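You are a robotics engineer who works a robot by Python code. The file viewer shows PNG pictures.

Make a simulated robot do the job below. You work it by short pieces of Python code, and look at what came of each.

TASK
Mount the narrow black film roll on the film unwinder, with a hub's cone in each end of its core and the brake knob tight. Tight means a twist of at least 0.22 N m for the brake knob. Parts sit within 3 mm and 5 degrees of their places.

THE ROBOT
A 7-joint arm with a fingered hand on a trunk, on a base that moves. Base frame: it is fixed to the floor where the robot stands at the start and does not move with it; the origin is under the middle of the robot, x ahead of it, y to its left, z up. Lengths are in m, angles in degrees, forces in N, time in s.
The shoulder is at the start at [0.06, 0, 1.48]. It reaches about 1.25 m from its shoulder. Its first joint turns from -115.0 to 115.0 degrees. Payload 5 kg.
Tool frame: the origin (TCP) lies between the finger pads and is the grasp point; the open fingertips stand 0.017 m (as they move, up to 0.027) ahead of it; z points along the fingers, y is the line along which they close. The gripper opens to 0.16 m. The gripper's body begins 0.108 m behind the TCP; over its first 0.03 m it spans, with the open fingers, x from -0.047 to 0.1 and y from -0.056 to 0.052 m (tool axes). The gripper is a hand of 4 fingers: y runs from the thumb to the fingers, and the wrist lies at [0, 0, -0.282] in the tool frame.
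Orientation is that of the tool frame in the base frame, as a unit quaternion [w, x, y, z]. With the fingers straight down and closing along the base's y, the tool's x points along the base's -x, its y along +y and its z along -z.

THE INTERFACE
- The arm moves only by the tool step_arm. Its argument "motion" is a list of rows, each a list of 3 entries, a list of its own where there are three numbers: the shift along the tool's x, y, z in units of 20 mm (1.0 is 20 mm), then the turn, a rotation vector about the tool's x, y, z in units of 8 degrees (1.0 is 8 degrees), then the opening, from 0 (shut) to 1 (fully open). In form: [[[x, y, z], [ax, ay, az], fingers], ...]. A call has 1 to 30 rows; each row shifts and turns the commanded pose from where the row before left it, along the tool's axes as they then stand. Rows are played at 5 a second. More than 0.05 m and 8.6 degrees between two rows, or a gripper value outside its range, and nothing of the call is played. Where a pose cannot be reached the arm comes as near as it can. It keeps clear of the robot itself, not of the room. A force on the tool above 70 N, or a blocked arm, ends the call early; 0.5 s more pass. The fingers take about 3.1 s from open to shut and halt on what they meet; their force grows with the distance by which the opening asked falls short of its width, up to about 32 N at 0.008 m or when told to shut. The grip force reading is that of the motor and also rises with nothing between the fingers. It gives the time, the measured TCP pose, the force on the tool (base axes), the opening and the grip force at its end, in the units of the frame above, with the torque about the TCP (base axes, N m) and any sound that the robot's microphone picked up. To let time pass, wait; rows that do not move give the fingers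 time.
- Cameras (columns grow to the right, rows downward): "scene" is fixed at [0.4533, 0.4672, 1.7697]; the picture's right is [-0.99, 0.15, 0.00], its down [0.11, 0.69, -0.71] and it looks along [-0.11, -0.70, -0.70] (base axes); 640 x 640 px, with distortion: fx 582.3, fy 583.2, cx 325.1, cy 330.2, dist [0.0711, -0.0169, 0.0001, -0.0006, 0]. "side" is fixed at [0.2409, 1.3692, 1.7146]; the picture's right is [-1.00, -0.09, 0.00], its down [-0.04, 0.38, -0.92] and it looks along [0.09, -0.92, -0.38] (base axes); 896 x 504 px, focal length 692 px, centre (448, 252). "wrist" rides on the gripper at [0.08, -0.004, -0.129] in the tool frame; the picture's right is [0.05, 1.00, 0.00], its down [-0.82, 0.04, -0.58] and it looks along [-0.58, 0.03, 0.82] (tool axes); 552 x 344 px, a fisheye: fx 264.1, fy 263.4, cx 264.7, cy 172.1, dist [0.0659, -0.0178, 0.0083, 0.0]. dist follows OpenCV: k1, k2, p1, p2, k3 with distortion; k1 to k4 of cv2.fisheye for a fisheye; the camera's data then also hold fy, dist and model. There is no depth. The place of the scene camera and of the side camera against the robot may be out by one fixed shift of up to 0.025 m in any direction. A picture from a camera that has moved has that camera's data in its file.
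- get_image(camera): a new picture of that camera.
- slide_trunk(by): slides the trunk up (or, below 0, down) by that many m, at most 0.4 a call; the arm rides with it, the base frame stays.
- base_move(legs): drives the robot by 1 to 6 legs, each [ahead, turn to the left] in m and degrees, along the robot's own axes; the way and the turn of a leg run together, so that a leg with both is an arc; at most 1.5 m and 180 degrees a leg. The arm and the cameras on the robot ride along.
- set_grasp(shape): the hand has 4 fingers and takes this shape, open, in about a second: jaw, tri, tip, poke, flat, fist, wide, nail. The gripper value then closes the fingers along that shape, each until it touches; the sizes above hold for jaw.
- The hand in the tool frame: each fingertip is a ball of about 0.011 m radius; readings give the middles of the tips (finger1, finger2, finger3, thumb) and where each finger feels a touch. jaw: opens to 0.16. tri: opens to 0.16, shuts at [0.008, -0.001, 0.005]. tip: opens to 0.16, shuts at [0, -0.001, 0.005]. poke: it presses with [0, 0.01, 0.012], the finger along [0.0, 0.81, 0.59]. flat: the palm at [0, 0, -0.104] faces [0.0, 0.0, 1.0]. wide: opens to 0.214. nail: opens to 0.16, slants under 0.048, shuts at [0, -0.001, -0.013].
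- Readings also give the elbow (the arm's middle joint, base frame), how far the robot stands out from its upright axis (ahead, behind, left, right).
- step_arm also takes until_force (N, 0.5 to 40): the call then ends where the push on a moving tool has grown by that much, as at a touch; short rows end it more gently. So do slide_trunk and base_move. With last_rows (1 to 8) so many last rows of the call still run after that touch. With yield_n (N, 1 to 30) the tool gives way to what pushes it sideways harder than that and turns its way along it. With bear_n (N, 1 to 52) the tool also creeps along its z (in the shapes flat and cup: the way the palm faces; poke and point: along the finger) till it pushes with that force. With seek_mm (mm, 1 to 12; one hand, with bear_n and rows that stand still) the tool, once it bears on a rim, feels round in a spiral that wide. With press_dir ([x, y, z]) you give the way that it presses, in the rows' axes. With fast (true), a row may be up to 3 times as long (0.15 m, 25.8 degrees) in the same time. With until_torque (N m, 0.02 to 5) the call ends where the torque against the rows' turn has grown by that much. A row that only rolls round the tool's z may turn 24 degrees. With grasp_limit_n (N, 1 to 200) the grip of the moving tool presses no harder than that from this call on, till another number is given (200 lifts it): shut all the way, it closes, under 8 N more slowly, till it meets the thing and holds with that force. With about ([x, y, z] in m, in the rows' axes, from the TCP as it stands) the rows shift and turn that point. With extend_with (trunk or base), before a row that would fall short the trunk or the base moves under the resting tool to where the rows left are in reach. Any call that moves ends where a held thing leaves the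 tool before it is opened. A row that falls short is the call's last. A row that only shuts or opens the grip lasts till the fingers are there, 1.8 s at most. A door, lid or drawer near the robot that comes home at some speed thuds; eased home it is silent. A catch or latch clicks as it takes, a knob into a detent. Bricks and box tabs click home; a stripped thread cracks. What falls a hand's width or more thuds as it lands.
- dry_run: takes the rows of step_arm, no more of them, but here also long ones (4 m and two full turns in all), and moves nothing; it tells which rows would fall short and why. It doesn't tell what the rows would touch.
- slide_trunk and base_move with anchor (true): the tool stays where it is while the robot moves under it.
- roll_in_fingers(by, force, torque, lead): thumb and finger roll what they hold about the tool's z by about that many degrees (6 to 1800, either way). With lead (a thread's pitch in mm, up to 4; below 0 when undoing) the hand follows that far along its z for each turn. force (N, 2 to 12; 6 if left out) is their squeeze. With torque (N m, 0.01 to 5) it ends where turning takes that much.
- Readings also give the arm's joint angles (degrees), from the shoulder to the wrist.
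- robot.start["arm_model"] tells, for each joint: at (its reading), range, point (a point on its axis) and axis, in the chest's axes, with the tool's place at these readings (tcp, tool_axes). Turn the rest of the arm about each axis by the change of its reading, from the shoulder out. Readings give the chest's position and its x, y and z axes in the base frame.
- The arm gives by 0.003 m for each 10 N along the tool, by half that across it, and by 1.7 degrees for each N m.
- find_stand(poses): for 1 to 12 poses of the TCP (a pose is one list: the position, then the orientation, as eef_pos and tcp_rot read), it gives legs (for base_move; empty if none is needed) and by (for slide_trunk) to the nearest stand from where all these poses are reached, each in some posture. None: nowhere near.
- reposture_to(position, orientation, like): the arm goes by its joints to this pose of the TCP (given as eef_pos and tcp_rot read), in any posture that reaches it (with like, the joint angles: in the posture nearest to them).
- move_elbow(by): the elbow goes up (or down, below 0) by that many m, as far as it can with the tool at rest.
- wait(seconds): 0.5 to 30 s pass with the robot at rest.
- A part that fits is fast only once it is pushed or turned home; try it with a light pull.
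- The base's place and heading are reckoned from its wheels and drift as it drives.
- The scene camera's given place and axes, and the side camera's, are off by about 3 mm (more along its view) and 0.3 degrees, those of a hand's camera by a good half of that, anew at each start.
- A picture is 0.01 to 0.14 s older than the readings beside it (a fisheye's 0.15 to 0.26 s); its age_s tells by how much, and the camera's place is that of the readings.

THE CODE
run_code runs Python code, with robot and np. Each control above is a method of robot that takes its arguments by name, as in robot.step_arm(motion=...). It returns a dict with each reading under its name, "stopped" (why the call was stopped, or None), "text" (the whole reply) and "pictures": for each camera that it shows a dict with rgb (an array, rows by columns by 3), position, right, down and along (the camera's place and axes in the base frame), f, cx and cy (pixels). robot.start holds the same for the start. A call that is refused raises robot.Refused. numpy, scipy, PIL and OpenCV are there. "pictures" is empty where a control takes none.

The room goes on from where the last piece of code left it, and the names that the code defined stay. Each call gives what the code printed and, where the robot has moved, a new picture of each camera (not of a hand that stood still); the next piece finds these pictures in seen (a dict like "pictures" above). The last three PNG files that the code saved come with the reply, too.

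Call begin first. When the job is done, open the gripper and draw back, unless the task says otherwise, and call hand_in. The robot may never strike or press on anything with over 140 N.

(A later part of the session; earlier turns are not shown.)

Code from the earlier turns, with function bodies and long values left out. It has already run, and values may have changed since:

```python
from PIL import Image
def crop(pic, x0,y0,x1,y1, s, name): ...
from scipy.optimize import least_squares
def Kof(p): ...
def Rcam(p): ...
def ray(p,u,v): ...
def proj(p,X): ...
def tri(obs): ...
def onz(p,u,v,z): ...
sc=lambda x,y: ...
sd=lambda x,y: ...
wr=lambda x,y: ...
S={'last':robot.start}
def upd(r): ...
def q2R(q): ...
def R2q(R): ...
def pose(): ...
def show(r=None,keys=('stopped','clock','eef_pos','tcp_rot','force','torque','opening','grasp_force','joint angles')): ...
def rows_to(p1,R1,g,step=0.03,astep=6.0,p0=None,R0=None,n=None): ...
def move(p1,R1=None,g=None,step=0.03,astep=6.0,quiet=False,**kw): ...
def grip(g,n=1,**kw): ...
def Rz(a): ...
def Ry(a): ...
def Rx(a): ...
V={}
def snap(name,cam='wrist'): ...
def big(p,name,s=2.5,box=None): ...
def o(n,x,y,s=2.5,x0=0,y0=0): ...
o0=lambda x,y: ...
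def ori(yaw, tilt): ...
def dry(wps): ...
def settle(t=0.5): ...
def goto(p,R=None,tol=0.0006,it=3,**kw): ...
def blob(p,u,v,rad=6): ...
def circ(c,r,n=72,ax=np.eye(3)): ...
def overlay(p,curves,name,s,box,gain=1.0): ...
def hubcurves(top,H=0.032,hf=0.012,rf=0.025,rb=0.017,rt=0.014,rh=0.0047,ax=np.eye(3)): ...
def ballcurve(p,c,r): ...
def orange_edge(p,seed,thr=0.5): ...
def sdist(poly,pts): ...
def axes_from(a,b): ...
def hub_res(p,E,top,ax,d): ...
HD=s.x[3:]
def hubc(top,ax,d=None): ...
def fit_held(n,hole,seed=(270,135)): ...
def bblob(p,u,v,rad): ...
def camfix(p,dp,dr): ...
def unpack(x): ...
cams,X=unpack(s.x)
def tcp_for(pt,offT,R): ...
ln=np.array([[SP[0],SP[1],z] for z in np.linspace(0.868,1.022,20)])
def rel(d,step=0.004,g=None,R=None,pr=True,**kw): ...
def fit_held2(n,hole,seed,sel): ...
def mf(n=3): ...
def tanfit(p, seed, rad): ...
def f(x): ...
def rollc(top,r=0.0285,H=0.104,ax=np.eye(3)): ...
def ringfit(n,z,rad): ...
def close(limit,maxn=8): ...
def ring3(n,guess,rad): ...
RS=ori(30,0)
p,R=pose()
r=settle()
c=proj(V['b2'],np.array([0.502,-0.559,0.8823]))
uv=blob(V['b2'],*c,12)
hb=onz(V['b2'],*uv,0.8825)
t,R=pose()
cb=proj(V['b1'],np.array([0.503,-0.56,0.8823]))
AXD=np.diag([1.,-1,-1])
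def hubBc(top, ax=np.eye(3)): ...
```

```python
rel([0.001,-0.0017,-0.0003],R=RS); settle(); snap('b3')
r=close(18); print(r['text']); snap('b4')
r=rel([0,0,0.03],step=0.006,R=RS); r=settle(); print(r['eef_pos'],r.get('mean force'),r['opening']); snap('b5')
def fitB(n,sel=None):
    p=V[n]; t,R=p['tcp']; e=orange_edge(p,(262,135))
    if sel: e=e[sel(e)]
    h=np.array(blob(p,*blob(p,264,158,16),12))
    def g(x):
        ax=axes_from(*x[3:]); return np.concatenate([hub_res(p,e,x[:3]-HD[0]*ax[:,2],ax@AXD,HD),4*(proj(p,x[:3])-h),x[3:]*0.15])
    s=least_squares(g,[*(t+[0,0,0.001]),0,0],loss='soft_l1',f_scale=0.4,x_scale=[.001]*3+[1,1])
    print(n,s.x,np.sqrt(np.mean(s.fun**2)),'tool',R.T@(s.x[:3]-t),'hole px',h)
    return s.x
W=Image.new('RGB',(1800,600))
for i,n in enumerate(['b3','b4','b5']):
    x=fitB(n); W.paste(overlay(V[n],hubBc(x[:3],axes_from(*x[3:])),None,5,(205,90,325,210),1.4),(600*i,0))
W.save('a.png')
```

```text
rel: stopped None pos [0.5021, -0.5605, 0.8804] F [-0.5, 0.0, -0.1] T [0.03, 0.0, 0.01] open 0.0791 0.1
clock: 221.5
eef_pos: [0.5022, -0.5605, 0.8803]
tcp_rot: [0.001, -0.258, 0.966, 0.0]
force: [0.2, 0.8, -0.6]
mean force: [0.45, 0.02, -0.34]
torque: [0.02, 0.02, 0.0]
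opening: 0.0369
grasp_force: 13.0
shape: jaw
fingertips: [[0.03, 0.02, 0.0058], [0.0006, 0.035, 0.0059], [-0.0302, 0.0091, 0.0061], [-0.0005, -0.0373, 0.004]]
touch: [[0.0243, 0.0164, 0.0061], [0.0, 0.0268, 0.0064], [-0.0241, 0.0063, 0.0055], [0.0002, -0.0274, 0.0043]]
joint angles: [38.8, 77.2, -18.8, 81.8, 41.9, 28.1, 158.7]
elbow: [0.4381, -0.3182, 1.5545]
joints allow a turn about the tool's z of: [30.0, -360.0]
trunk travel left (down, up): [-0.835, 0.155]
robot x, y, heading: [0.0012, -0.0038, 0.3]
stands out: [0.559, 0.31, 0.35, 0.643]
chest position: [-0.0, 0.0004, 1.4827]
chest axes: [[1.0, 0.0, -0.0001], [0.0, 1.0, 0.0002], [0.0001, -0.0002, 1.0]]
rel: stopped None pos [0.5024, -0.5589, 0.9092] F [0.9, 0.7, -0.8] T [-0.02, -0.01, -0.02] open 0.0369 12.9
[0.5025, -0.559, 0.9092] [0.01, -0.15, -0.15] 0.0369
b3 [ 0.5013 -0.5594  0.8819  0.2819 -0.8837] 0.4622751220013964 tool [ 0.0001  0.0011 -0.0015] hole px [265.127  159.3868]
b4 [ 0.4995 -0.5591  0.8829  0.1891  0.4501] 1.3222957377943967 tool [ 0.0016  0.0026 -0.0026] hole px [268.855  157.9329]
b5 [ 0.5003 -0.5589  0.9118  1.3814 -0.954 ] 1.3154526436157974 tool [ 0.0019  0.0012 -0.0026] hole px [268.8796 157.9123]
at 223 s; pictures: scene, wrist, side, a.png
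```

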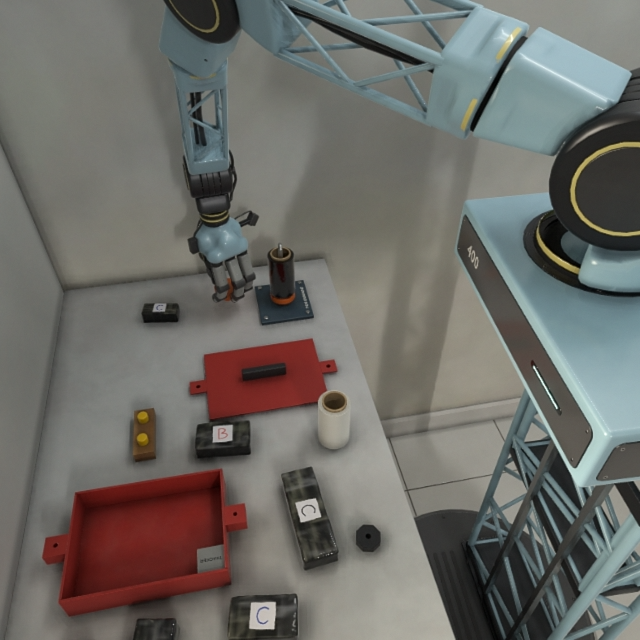

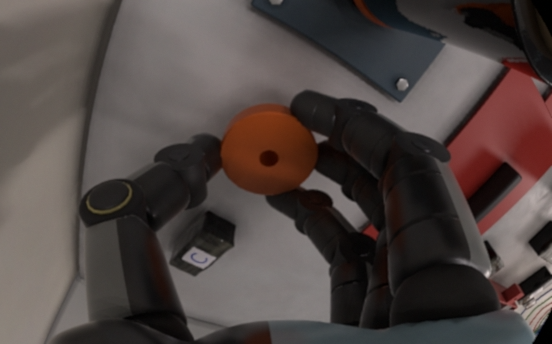

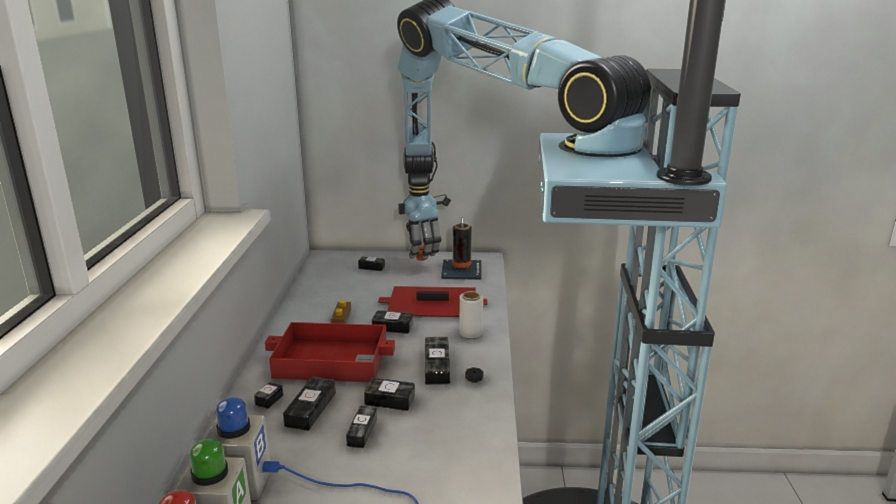

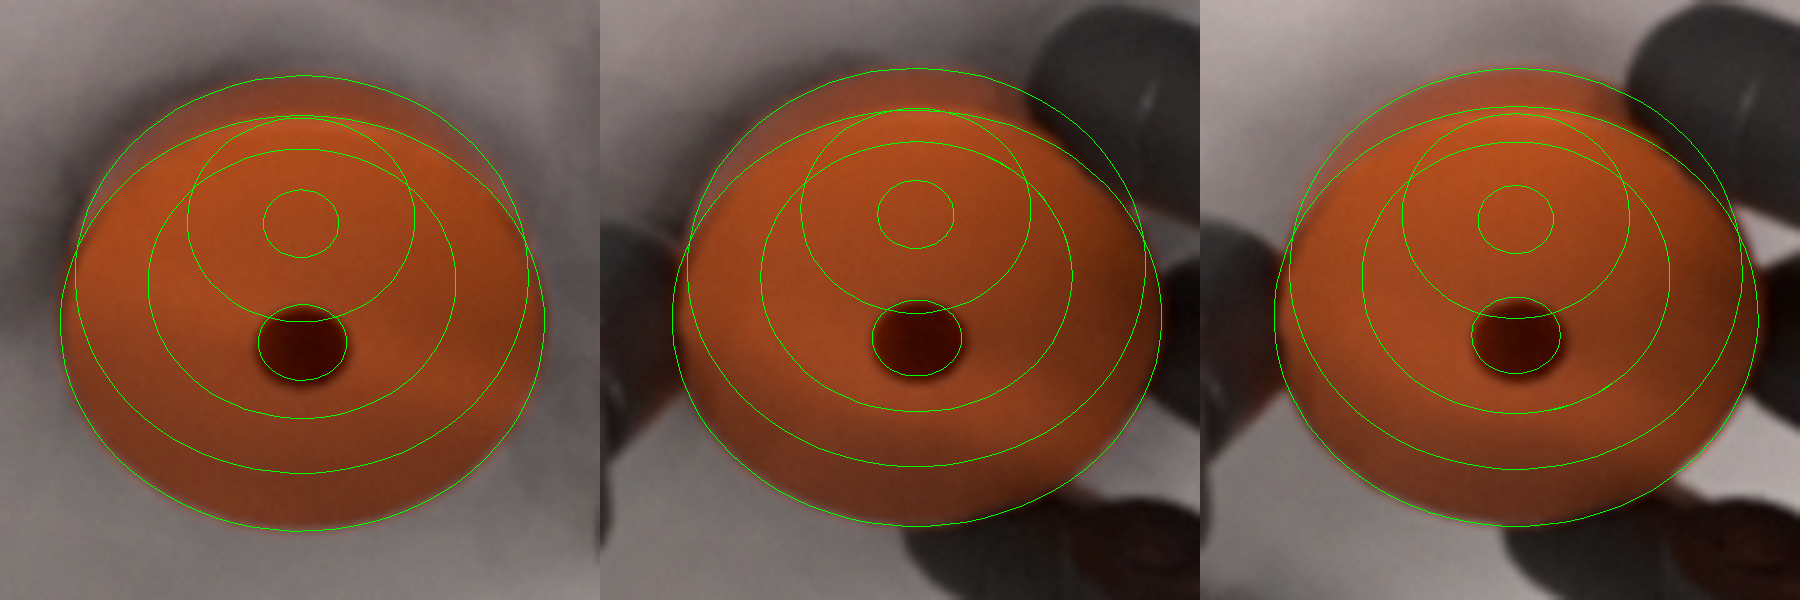

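```python
def incam(p,X): return (np.array(X)-p['position'])@Rcam(p)
def fromcam(p,c): return p['position']+Rcam(p)@c
p4=V['b4']; topB=onz(p4,268.86,157.92,0.8820); cB_top=incam(p4,topB); cB_bot=incam(p4,topB-[0,0,0.032])
move([0.5025,-0.559,1.10],RS,step=0.02)
goto([0.3760,-0.5495,1.12],RS,step=0.02,it=1); snap('b6')
def scr_obs(n):
    out=[]
    for k in ['sc1','sc2','sc3','sc4']:
        c=proj(V[n],X[k]); L=np.linalg.norm(X[k]-V[n]['position'])
        if c[1]<6: continue
        u,v=bblob(V[n],*c,0.0045*264/L+2.5)
        if np.hypot(u-c[0],v-c[1])<3: out.append((n,k,u,v,0.35))
    return out
r=rel([0,0,-0.058],step=0.01,R=RS); settle(); snap('b7')
W=Image.new('RGB',(1600,1000))
for i,n in enumerate(['b6','b7']):
    ob=scr_obs(n); print(ob); print(n,fromcam(V[n],cB_top),fromcam(V[n],cB_bot))
    W.paste(overlay(V[n],[ln]+[X[k] for k in ['sc1','sc2','sc3','sc4']],None,4.5,(180,0,357,222),1.4),(800*i,0))
W.save('a.png')
```

```text
move: stopped None pos [ 0.5044 -0.5597  1.1015] err mm [ 1.9 -0.7  1.5] ang 0.15 F [0.7, 0.4, -1.5]
goto [ 0.3761 -0.5504  1.1208] err [ 0.1 -0.9  0.8] n 0 F [0.02, -0.01, -0.57] J [40.4, 49.6, -25.6, 107.2, 38.1, 32.1, 148.4]
rel: stopped None pos [0.3759, -0.5496, 1.0611] F [-0.5, 0.0, -0.1] T [-0.02, 0.0, -0.01] open 0.0363 12.4
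[('b6', 'sc2', np.float64(314.7541054451167), np.float64(52.895419187554026), 0.35), ('b6', 'sc3', np.float64(217.87183811129847), np.float64(73.61129848229342), 0.35), ('b6', 'sc4', np.float64(250.11435726210348), np.float64(14.676961602671117), 0.35)]
b6 [ 0.3751 -0.55    1.1225] [ 0.3751 -0.55    1.0905]
[('b7', 'sc2', np.float64(322.097635515522), np.float64(60.00651439601095), 0.35), ('b7', 'sc3', np.float64(209.65345699831366), np.float64(83.97828836424958), 0.35), ('b7', 'sc4', np.float64(246.5923593618808), np.float64(14.961376994122586), 0.35)]
b7 [ 0.375  -0.548   1.0642] [ 0.375  -0.548   1.0322]
at 231 s; pictures: scene, wrist, side, a.png
```

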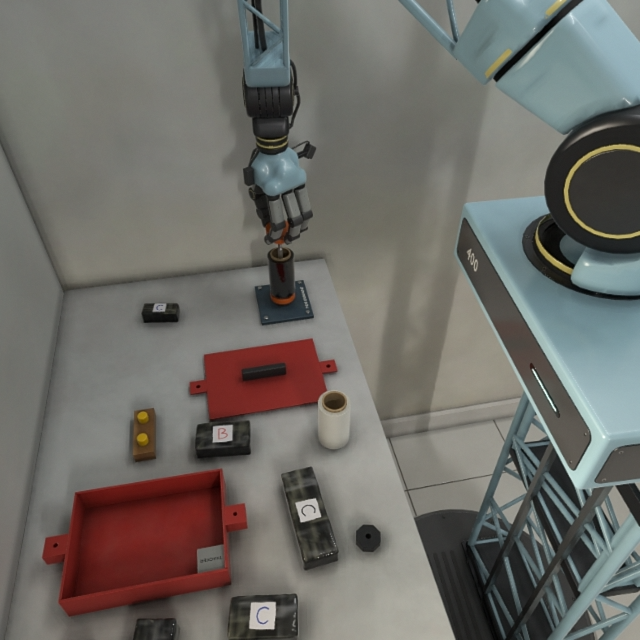

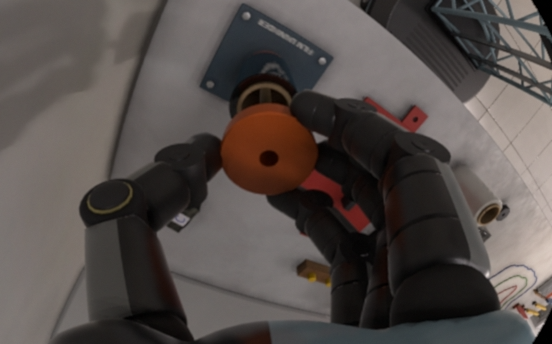

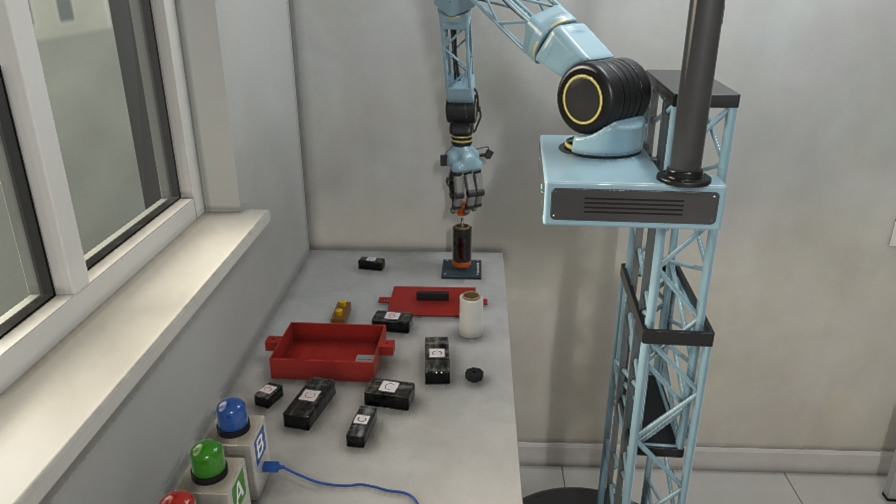

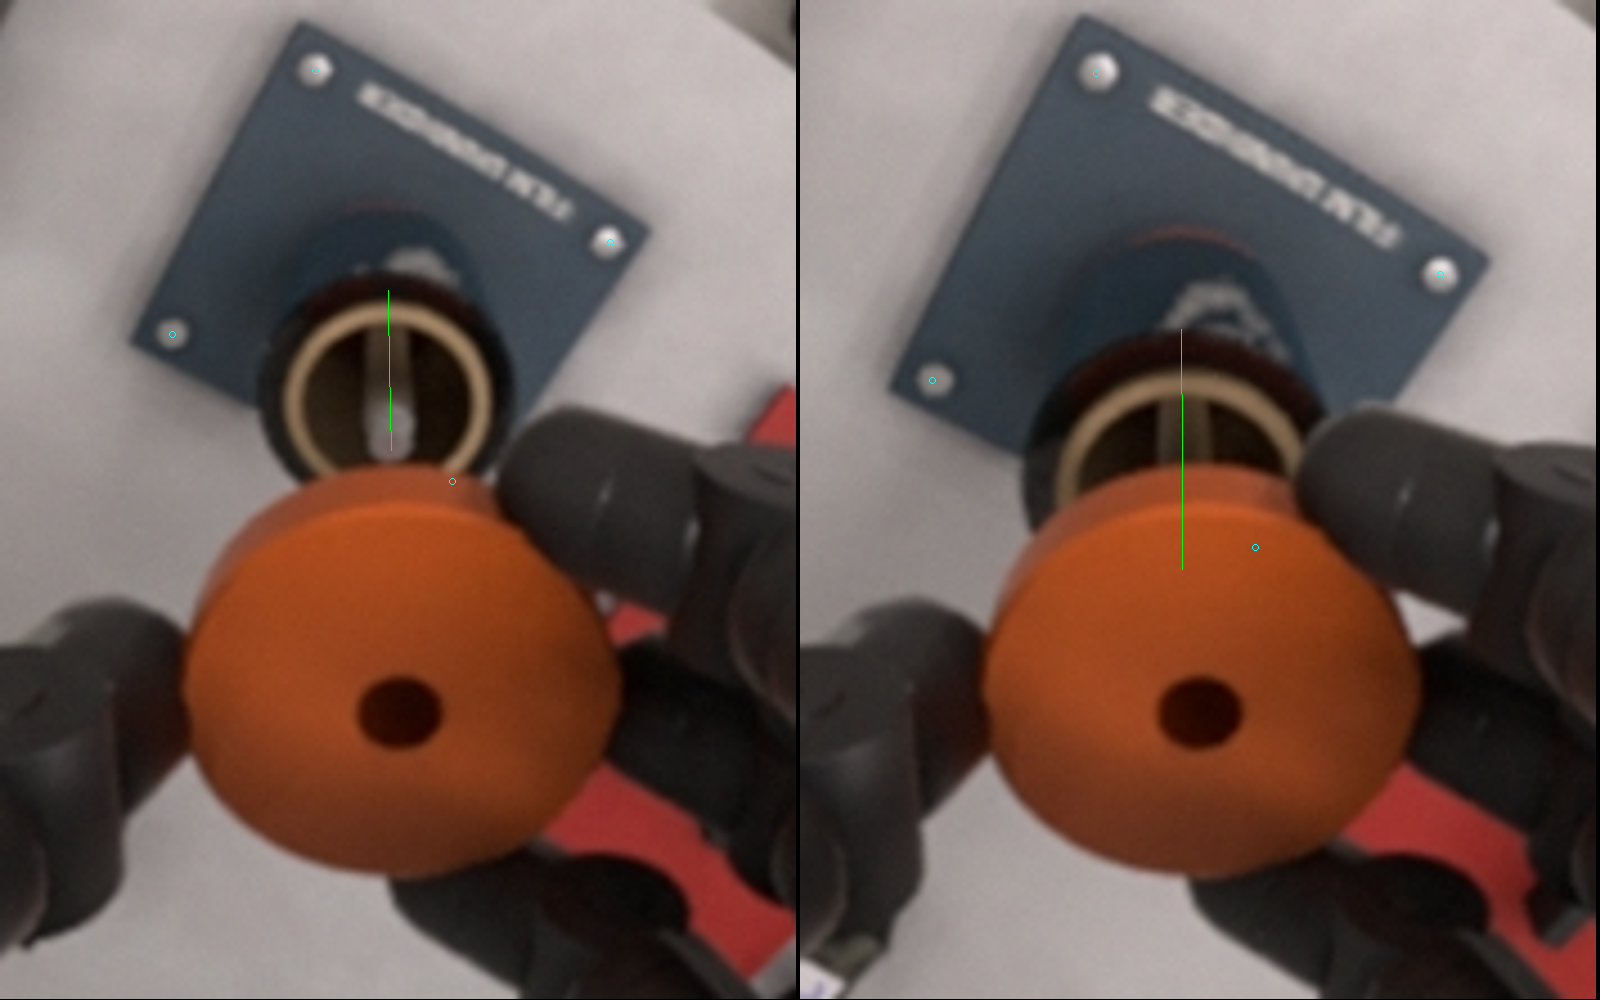

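```python
rel([0.0005,-0.0019,-0.004],R=RS,step=0.002); settle(); snap('b8')
def offset_by_screws(n):
    ob=scr_obs(n); p=V[n]
    s=least_squares(lambda d: np.concatenate([proj(p,X[k]+[d[0],d[1],0])-[u,v] for _,k,u,v,_ in ob]),[0,0],x_scale=0.001)
    return s.x,len(ob)
for n in ('r13','r14','r16','b6','b7','b8'): print(n,offset_by_screws(n))
for n,(u,v) in {'r13':(190+457/6-.5,30+920/6-.5),'r14':(190+440/6-.5,30+1207/6-.5),'r16':(190+423/6-.5,30+577/6-.5),'b6':(180+390/4.5-.5,446/4.5-.5)}.items():
    print(n,'tip',onz(V[n],u,v,1.022)[:2]-offset_by_screws(n)[0])
d,_=offset_by_screws('b8'); print('hub bottom',fromcam(V['b8'],cB_bot)-[d[0],d[1],0])
overlay(V['b8'],[ln]+[fromcam(V['b8'],cB_bot)],'a.png',4.5,(180,0,357,222),1.4)
```

```text
rel: stopped None pos [0.3757, -0.552, 1.06] F [0.1, -0.4, 0.4] T [-0.02, 0.01, 0.0] open 0.0363 13.3
r13 (array([-0.0004,  0.0013]), 3)
r14 (array([-0.0017, -0.0006]), 4)
r16 (array([-0.0014,  0.0013]), 3)
b6 (array([-0.0005, -0.0003]), 3)
b7 (array([-0.001 ,  0.0004]), 3)
b8 (array([-0.001,  0.001]), 3)
r13 tip [ 0.3765 -0.5506]
r14 tip [ 0.3756 -0.5507]
r16 tip [ 0.3762 -0.5504]
b6 tip [ 0.3762 -0.5504]
hub bottom [ 0.3757 -0.551   1.029 ]
at 233 s; pictures: scene, wrist, side, a.png
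```

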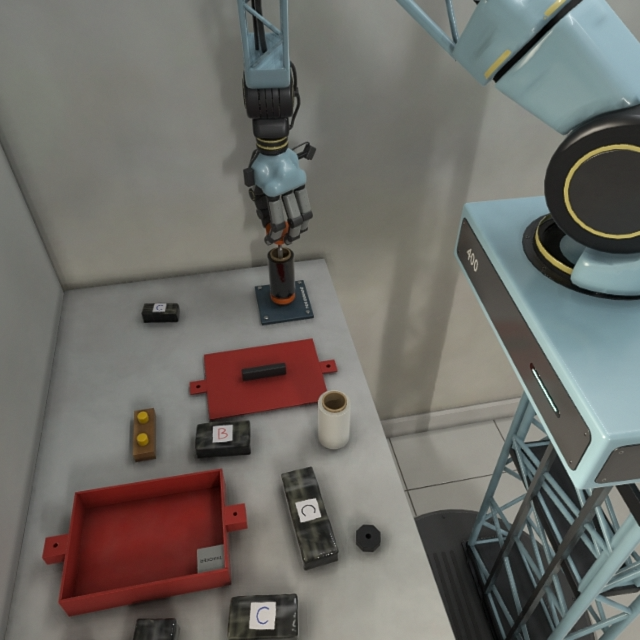

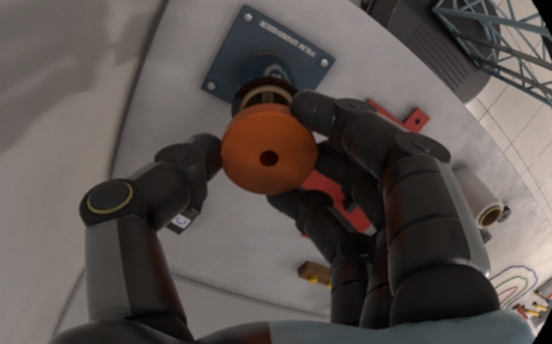

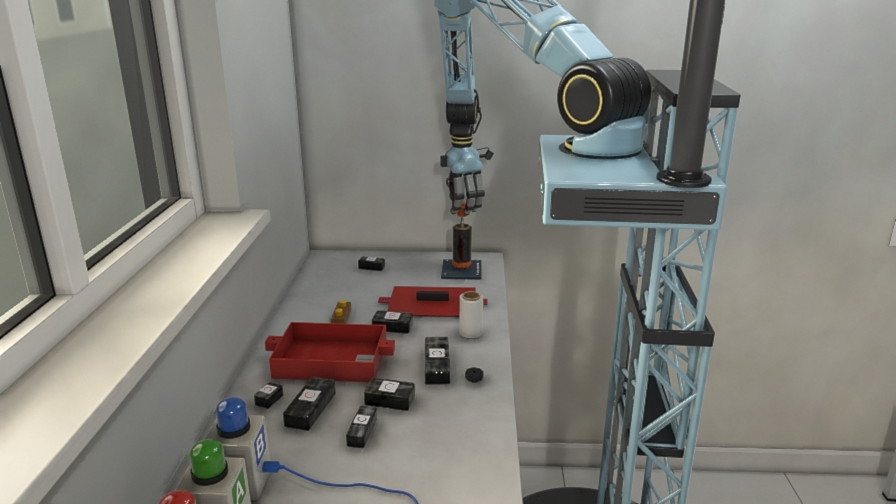

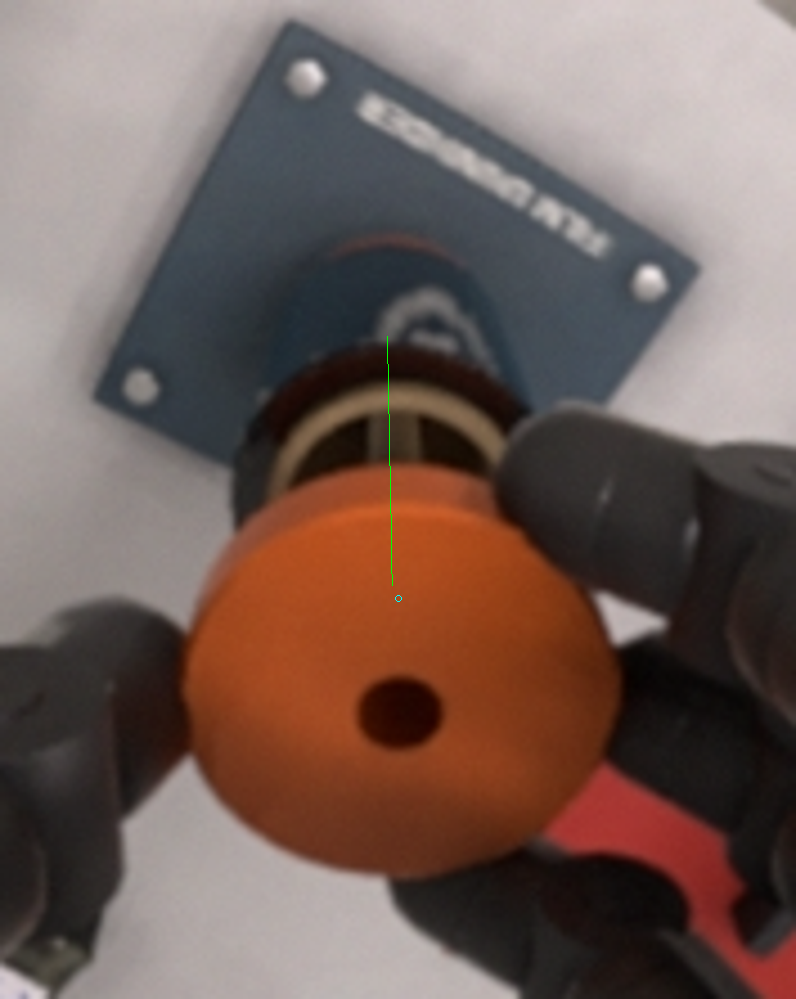

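```python
SPs=np.array([0.3762,-0.5505])
r=rel([0.0004,0.0004,-0.003],step=0.001,R=RS,until_force=3)
r=rel([0,0,-0.018],step=0.001,R=RS,until_force=3.5); F=mf(4); print(F,S['last']['eef_pos'],S['last']['opening'])
snap('b9'); overlay(V['b9'],[],'a.png',4.5,(180,0,357,222),1.4)
```

```text
rel: stopped None pos [0.3761, -0.5523, 1.0553] F [-0.1, 0.1, -0.6] T [0.04, 0.0, 0.02] open 0.0363 12.6
rel: stopped None pos [0.3771, -0.5497, 1.0375] F [0.4, -0.3, -0.3] T [0.01, 0.0, -0.01] open 0.0363 12.7
[-0.13 -0.05 -0.34] [0.377, -0.5499, 1.0378] 0.0363
at 239 s; pictures: scene, wrist, side, a.png
```

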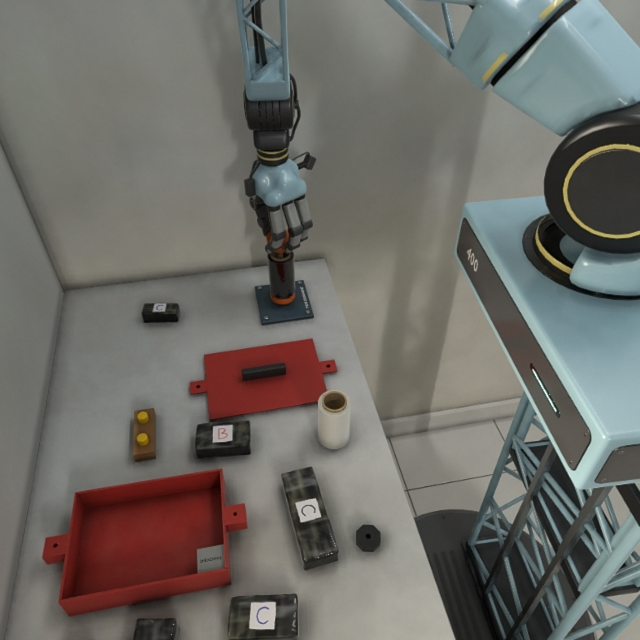

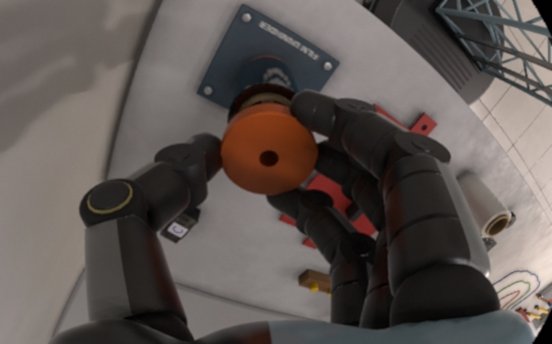

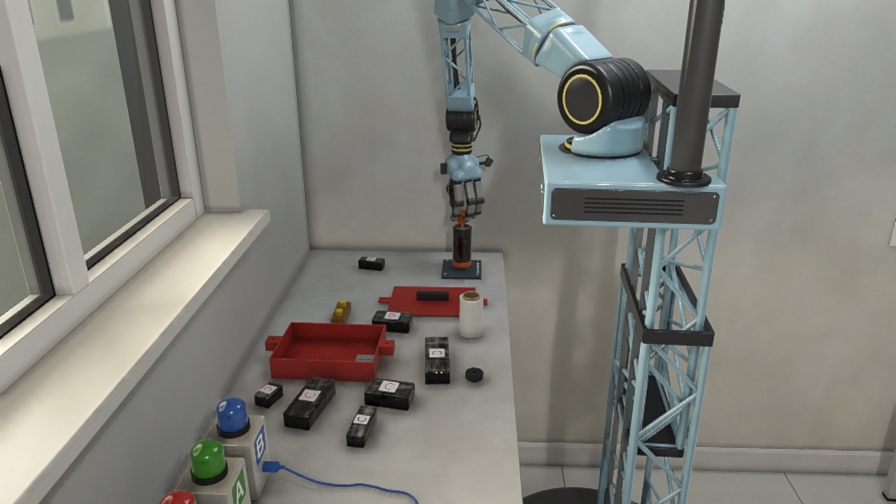

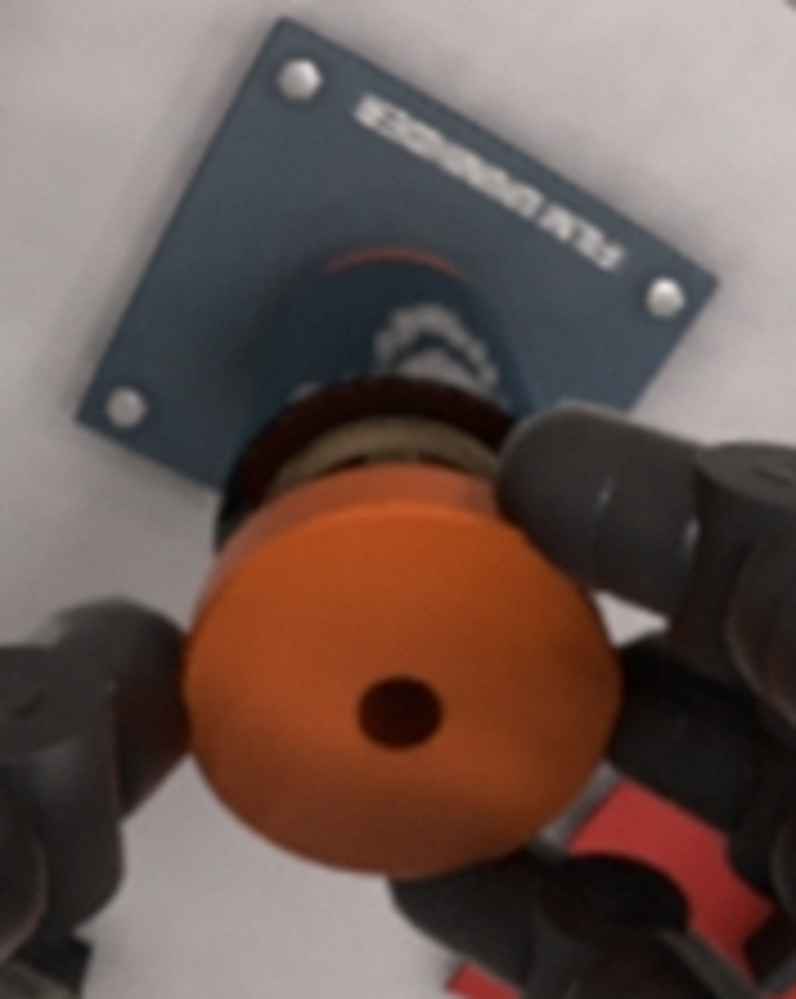

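```python
for i in range(6):
    c=np.clip(F[:2]*0.0002,-0.0006,0.0006)
    r=rel([c[0],c[1],-0.008],step=0.001,R=RS,until_force=4,pr=False); st=r['stopped']; F=mf(3); r=S['last']
    print(i,st,r['eef_pos'],F,r['opening'],r['grasp_force'])
    if st or r['eef_pos'][2]<1.006: break
snap('b10'); overlay(V['b10'],[],'a.png',4.5,(180,0,357,222),1.4)
snap('sd6','side'); big(V['sd6'],'b.png',10,(420,190,500,290))
```

```text
0 None [0.3781, -0.5506, 1.0298] [-0.39  0.87 -0.45] 0.0362 13.0
1 None [0.3774, -0.5505, 1.0204] [-0.05  0.45 -0.39] 0.0362 13.1
2 None [0.3756, -0.5521, 1.0122] [ 0.46  0.75 -0.34] 0.0362 12.4
3 stopped in row 9: the force on the tool changed by as much as was asked; the commanded pose now lies on the row's line, as far along as the tool got [0.3756, -0.5509, 1.009] [0.63 0.8  2.09] 0.0369 18.1
at 251 s; pictures: scene, wrist, side, a.png, b.png
```

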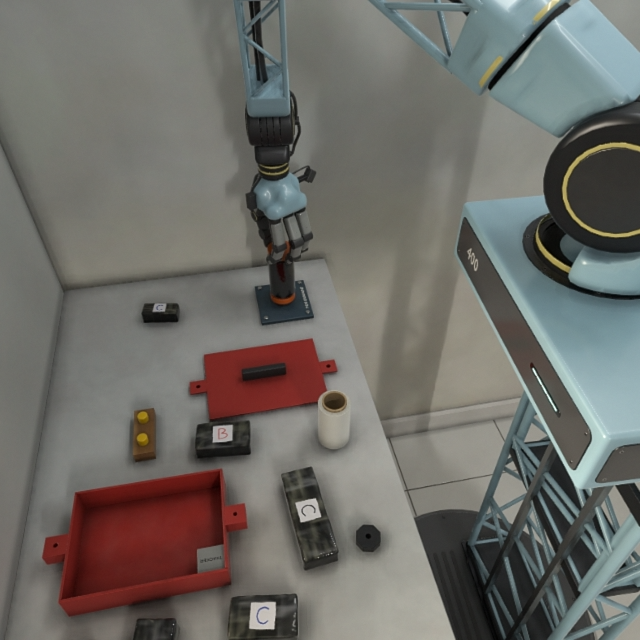

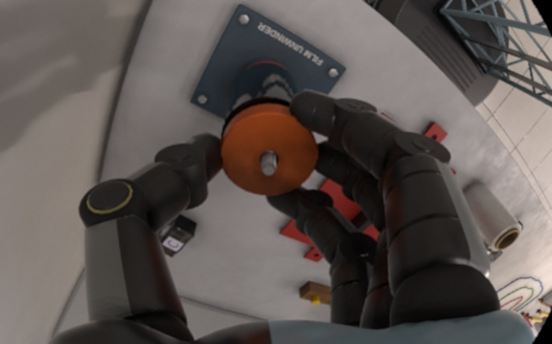

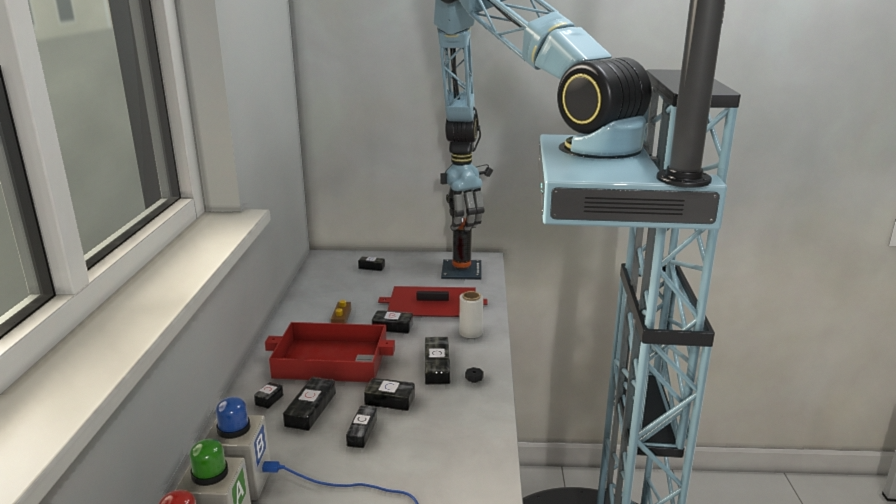

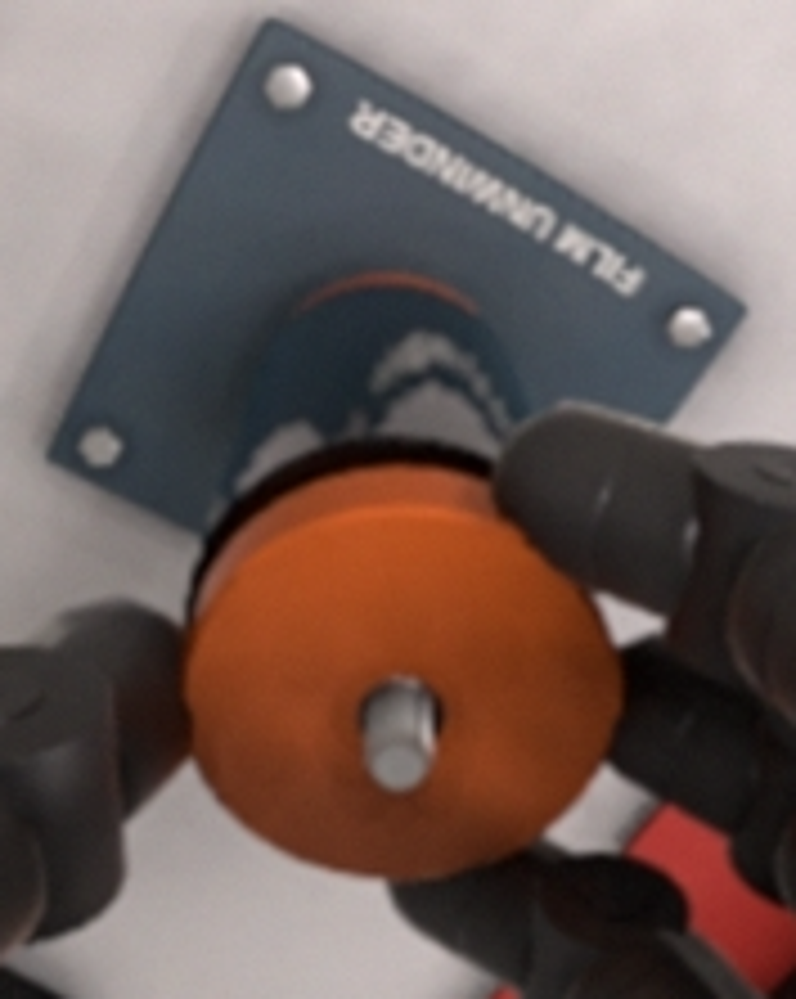

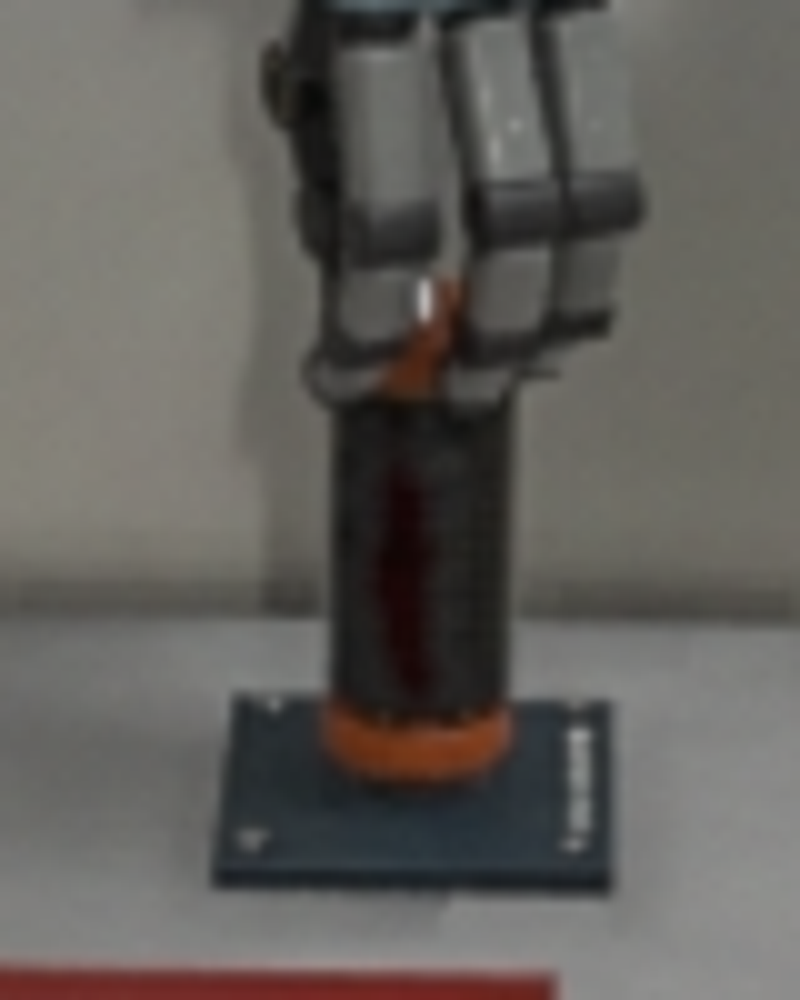

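```python
r=grip(0.5,3); print(r['opening'],r['force']); settle(); snap('b11'); fitB('b11')
r=rel([0,0,0.10],step=0.01,R=RS,until_force=5); settle(); snap('b12'); snap('sd7','side'); snap('sc7','scene')
big(V['sd7'],'a.png',10,(420,190,500,290)); big(V['sc7'],'b.png',9,(235,215,335,330))
for yaw in (90,135,180):
    RK=ori(yaw,0); print(yaw)
    dry([([0.42,-0.40,1.11],ori(70,0)),([0.42,-0.2,1.08],RK),([0.36,0.045,1.03],RK),([0.30,0.045,0.96],RK),([0.30,0.045,0.866],RK)])
```

```text
0.081 [1.0, -0.8, -0.5]
b11 [ 0.3732 -0.5513  1.0103  1.8308 -2.4591] 1.2963380780508482 tool [ 0.0023  0.0011 -0.002 ] hole px [262.8931 156.8736]
rel: stopped None pos [0.378, -0.5521, 1.1084] F [0.0, -0.4, -0.8] T [-0.03, -0.01, 0.03] open 0.0802 0.0
90
8 would fall short: row 6, 7 (row 6: joint 4 at its end (1 is at the shoulder); short by 0.097 m and 0.0 degrees; another posture of the arm reaches the last pose; with extend_with the robot looks for a place from which the rows are in reach)
fingertips at the last pose, as now bent (base frame): [[0.249, 0.017, 0.861], [0.248, 0.047, 0.861], [0.249, 0.077, 0.861], [0.352, 0.047, 0.862]]
135
9 would fall short: row 7, 8 (row 7: joint 4 at its end (1 is at the shoulder); short by 0.097 m and 0.0 degrees; another posture of the arm reaches the last pose; with extend_with the robot looks for a place from which the rows are in reach)
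fingertips at the last pose, as now bent (base frame): [[0.285, -0.01, 0.861], [0.263, 0.01, 0.861], [0.243, 0.032, 0.861], [0.337, 0.084, 0.863]]
180
10 would fall short: row 8, 9 (row 8: joint 4 at its end (1 is at the shoulder); short by 0.087 m and 0.0 degrees; another posture of the arm reaches the last pose; with extend_with the robot looks for a place from which the rows are in reach)
fingertips at the last pose, as now bent (base frame): [[0.329, -0.003, 0.86], [0.299, -0.004, 0.861], [0.269, -0.003, 0.861], [0.3, 0.1, 0.863]]
at 259 s; pictures: scene, wrist, side, a.png, b.png
```

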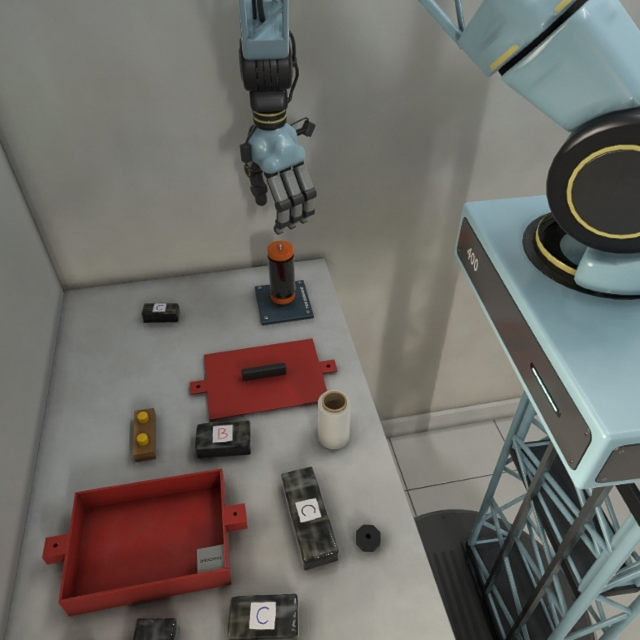

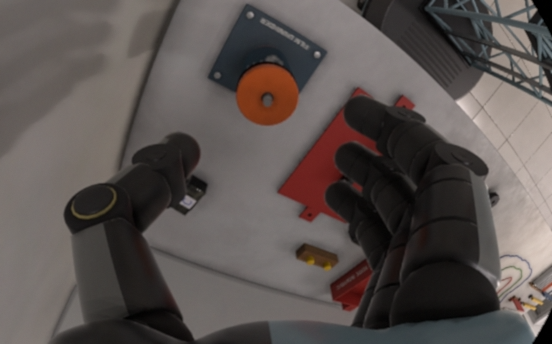

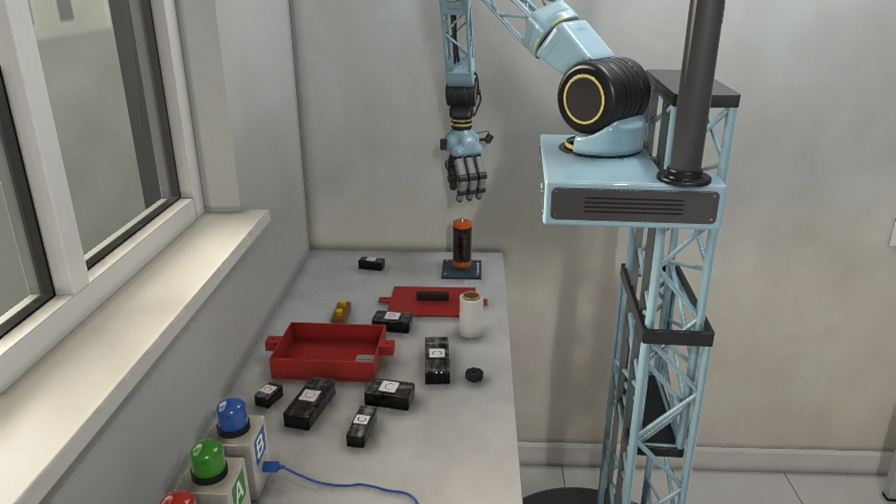

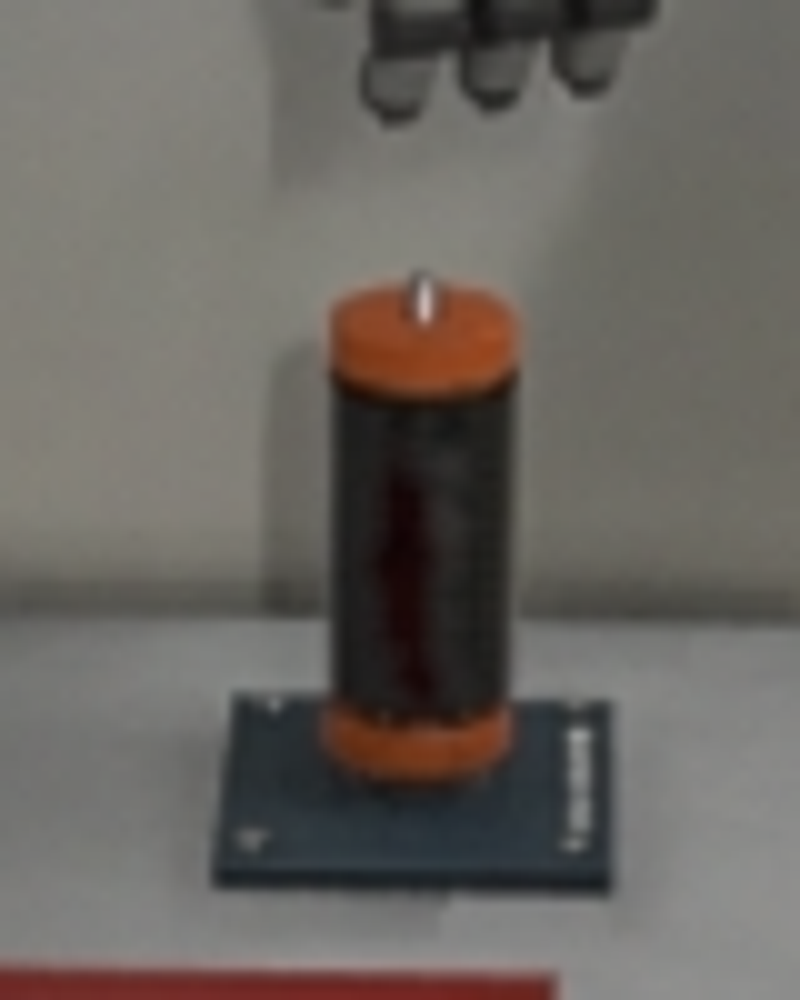

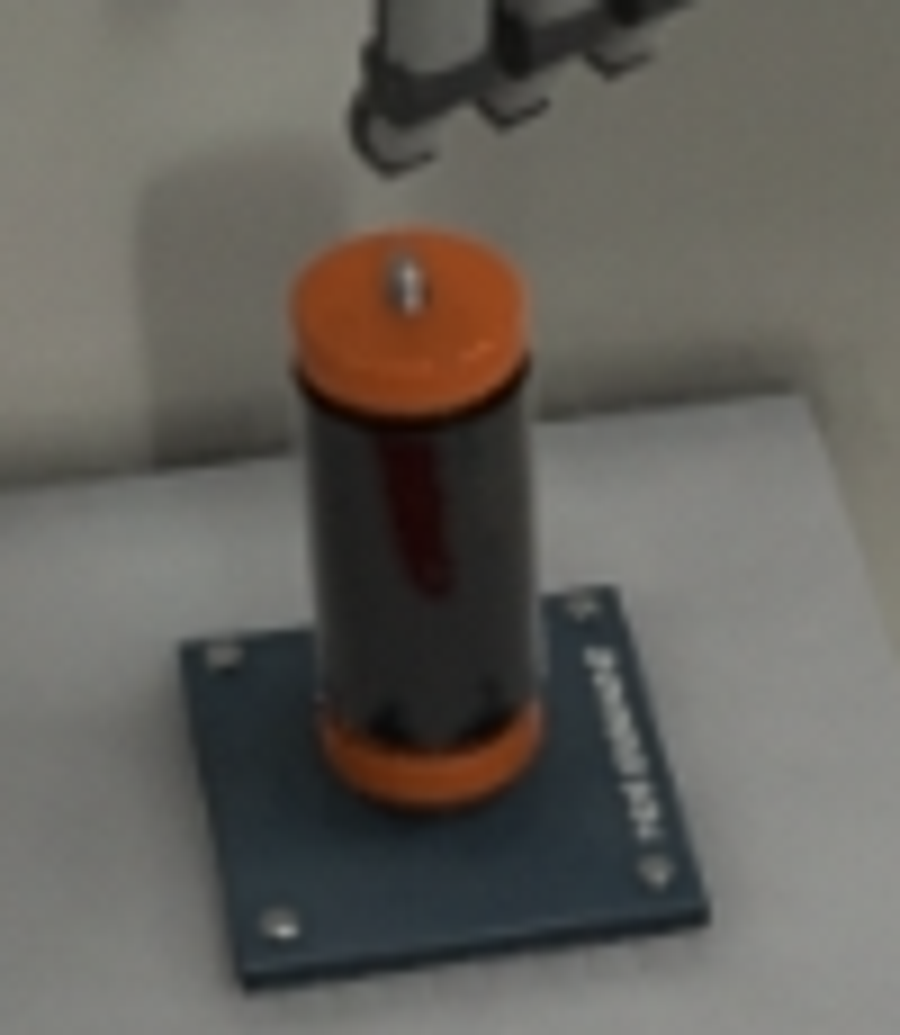

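```python
move([0.45,-0.40,1.11],ori(60,0),step=0.025)
r=upd(robot.slide_trunk(by=0.14)); print(r['text'])
for yaw in (90,135,180):
    RK=ori(yaw,0); print(yaw)
    dry([([0.48,-0.3,1.08],ori(80,0)),([0.48,-0.1,1.05],RK),([0.42,0.045,1.0],RK),([0.30,0.045,0.96],RK),([0.30,0.045,0.866],RK)])
```

```text
move: stopped None pos [ 0.449  -0.4016  1.1089] err mm [-1.  -1.6 -1.1] ang 0.44 F [1.0, -0.5, -0.3]
clock: 262.6
eef_pos: [0.4495, -0.4016, 1.2493]
tcp_rot: [-0.002, -0.499, 0.866, 0.0]
force: [0.0, -0.8, -0.1]
torque: [-0.01, -0.03, 0.0]
opening: 0.08
grasp_force: 0.1
shape: jaw
fingertips: [[0.0298, 0.0501, 0.0058], [-0.0003, 0.051, 0.0058], [-0.0299, 0.0497, 0.0066], [-0.0004, -0.0533, 0.0036]]
joint angles: [32.2, 44.5, -16.3, 118.5, 32.4, 21.1, 135.5]
elbow: [0.3743, -0.2128, 1.9467]
trunk travel left (down, up): [-0.975, 0.015]
robot x, y, heading: [0.0012, -0.0038, 0.3]
stands out: [0.538, 0.31, 0.35, 0.501]
chest position: [0.0004, -0.0001, 1.62]
chest axes: [[1.0, 0.0, -0.0001], [0.0, 1.0, 0.0], [0.0001, 0.0, 1.0]]
90
8 every row is in reach
fingertips at the last pose, as now bent (base frame): [[0.25, 0.017, 0.861], [0.249, 0.047, 0.861], [0.25, 0.077, 0.861], [0.353, 0.047, 0.863]]
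135
8 every row is in reach
fingertips at the last pose, as now bent (base frame): [[0.286, -0.01, 0.861], [0.264, 0.011, 0.861], [0.243, 0.033, 0.861], [0.337, 0.084, 0.863]]
180
10 every row is in reach
fingertips at the last pose, as now bent (base frame): [[0.33, -0.003, 0.861], [0.3, -0.004, 0.861], [0.27, -0.003, 0.861], [0.3, 0.1, 0.863]]
at 263 s; pictures: scene, wrist, side
```

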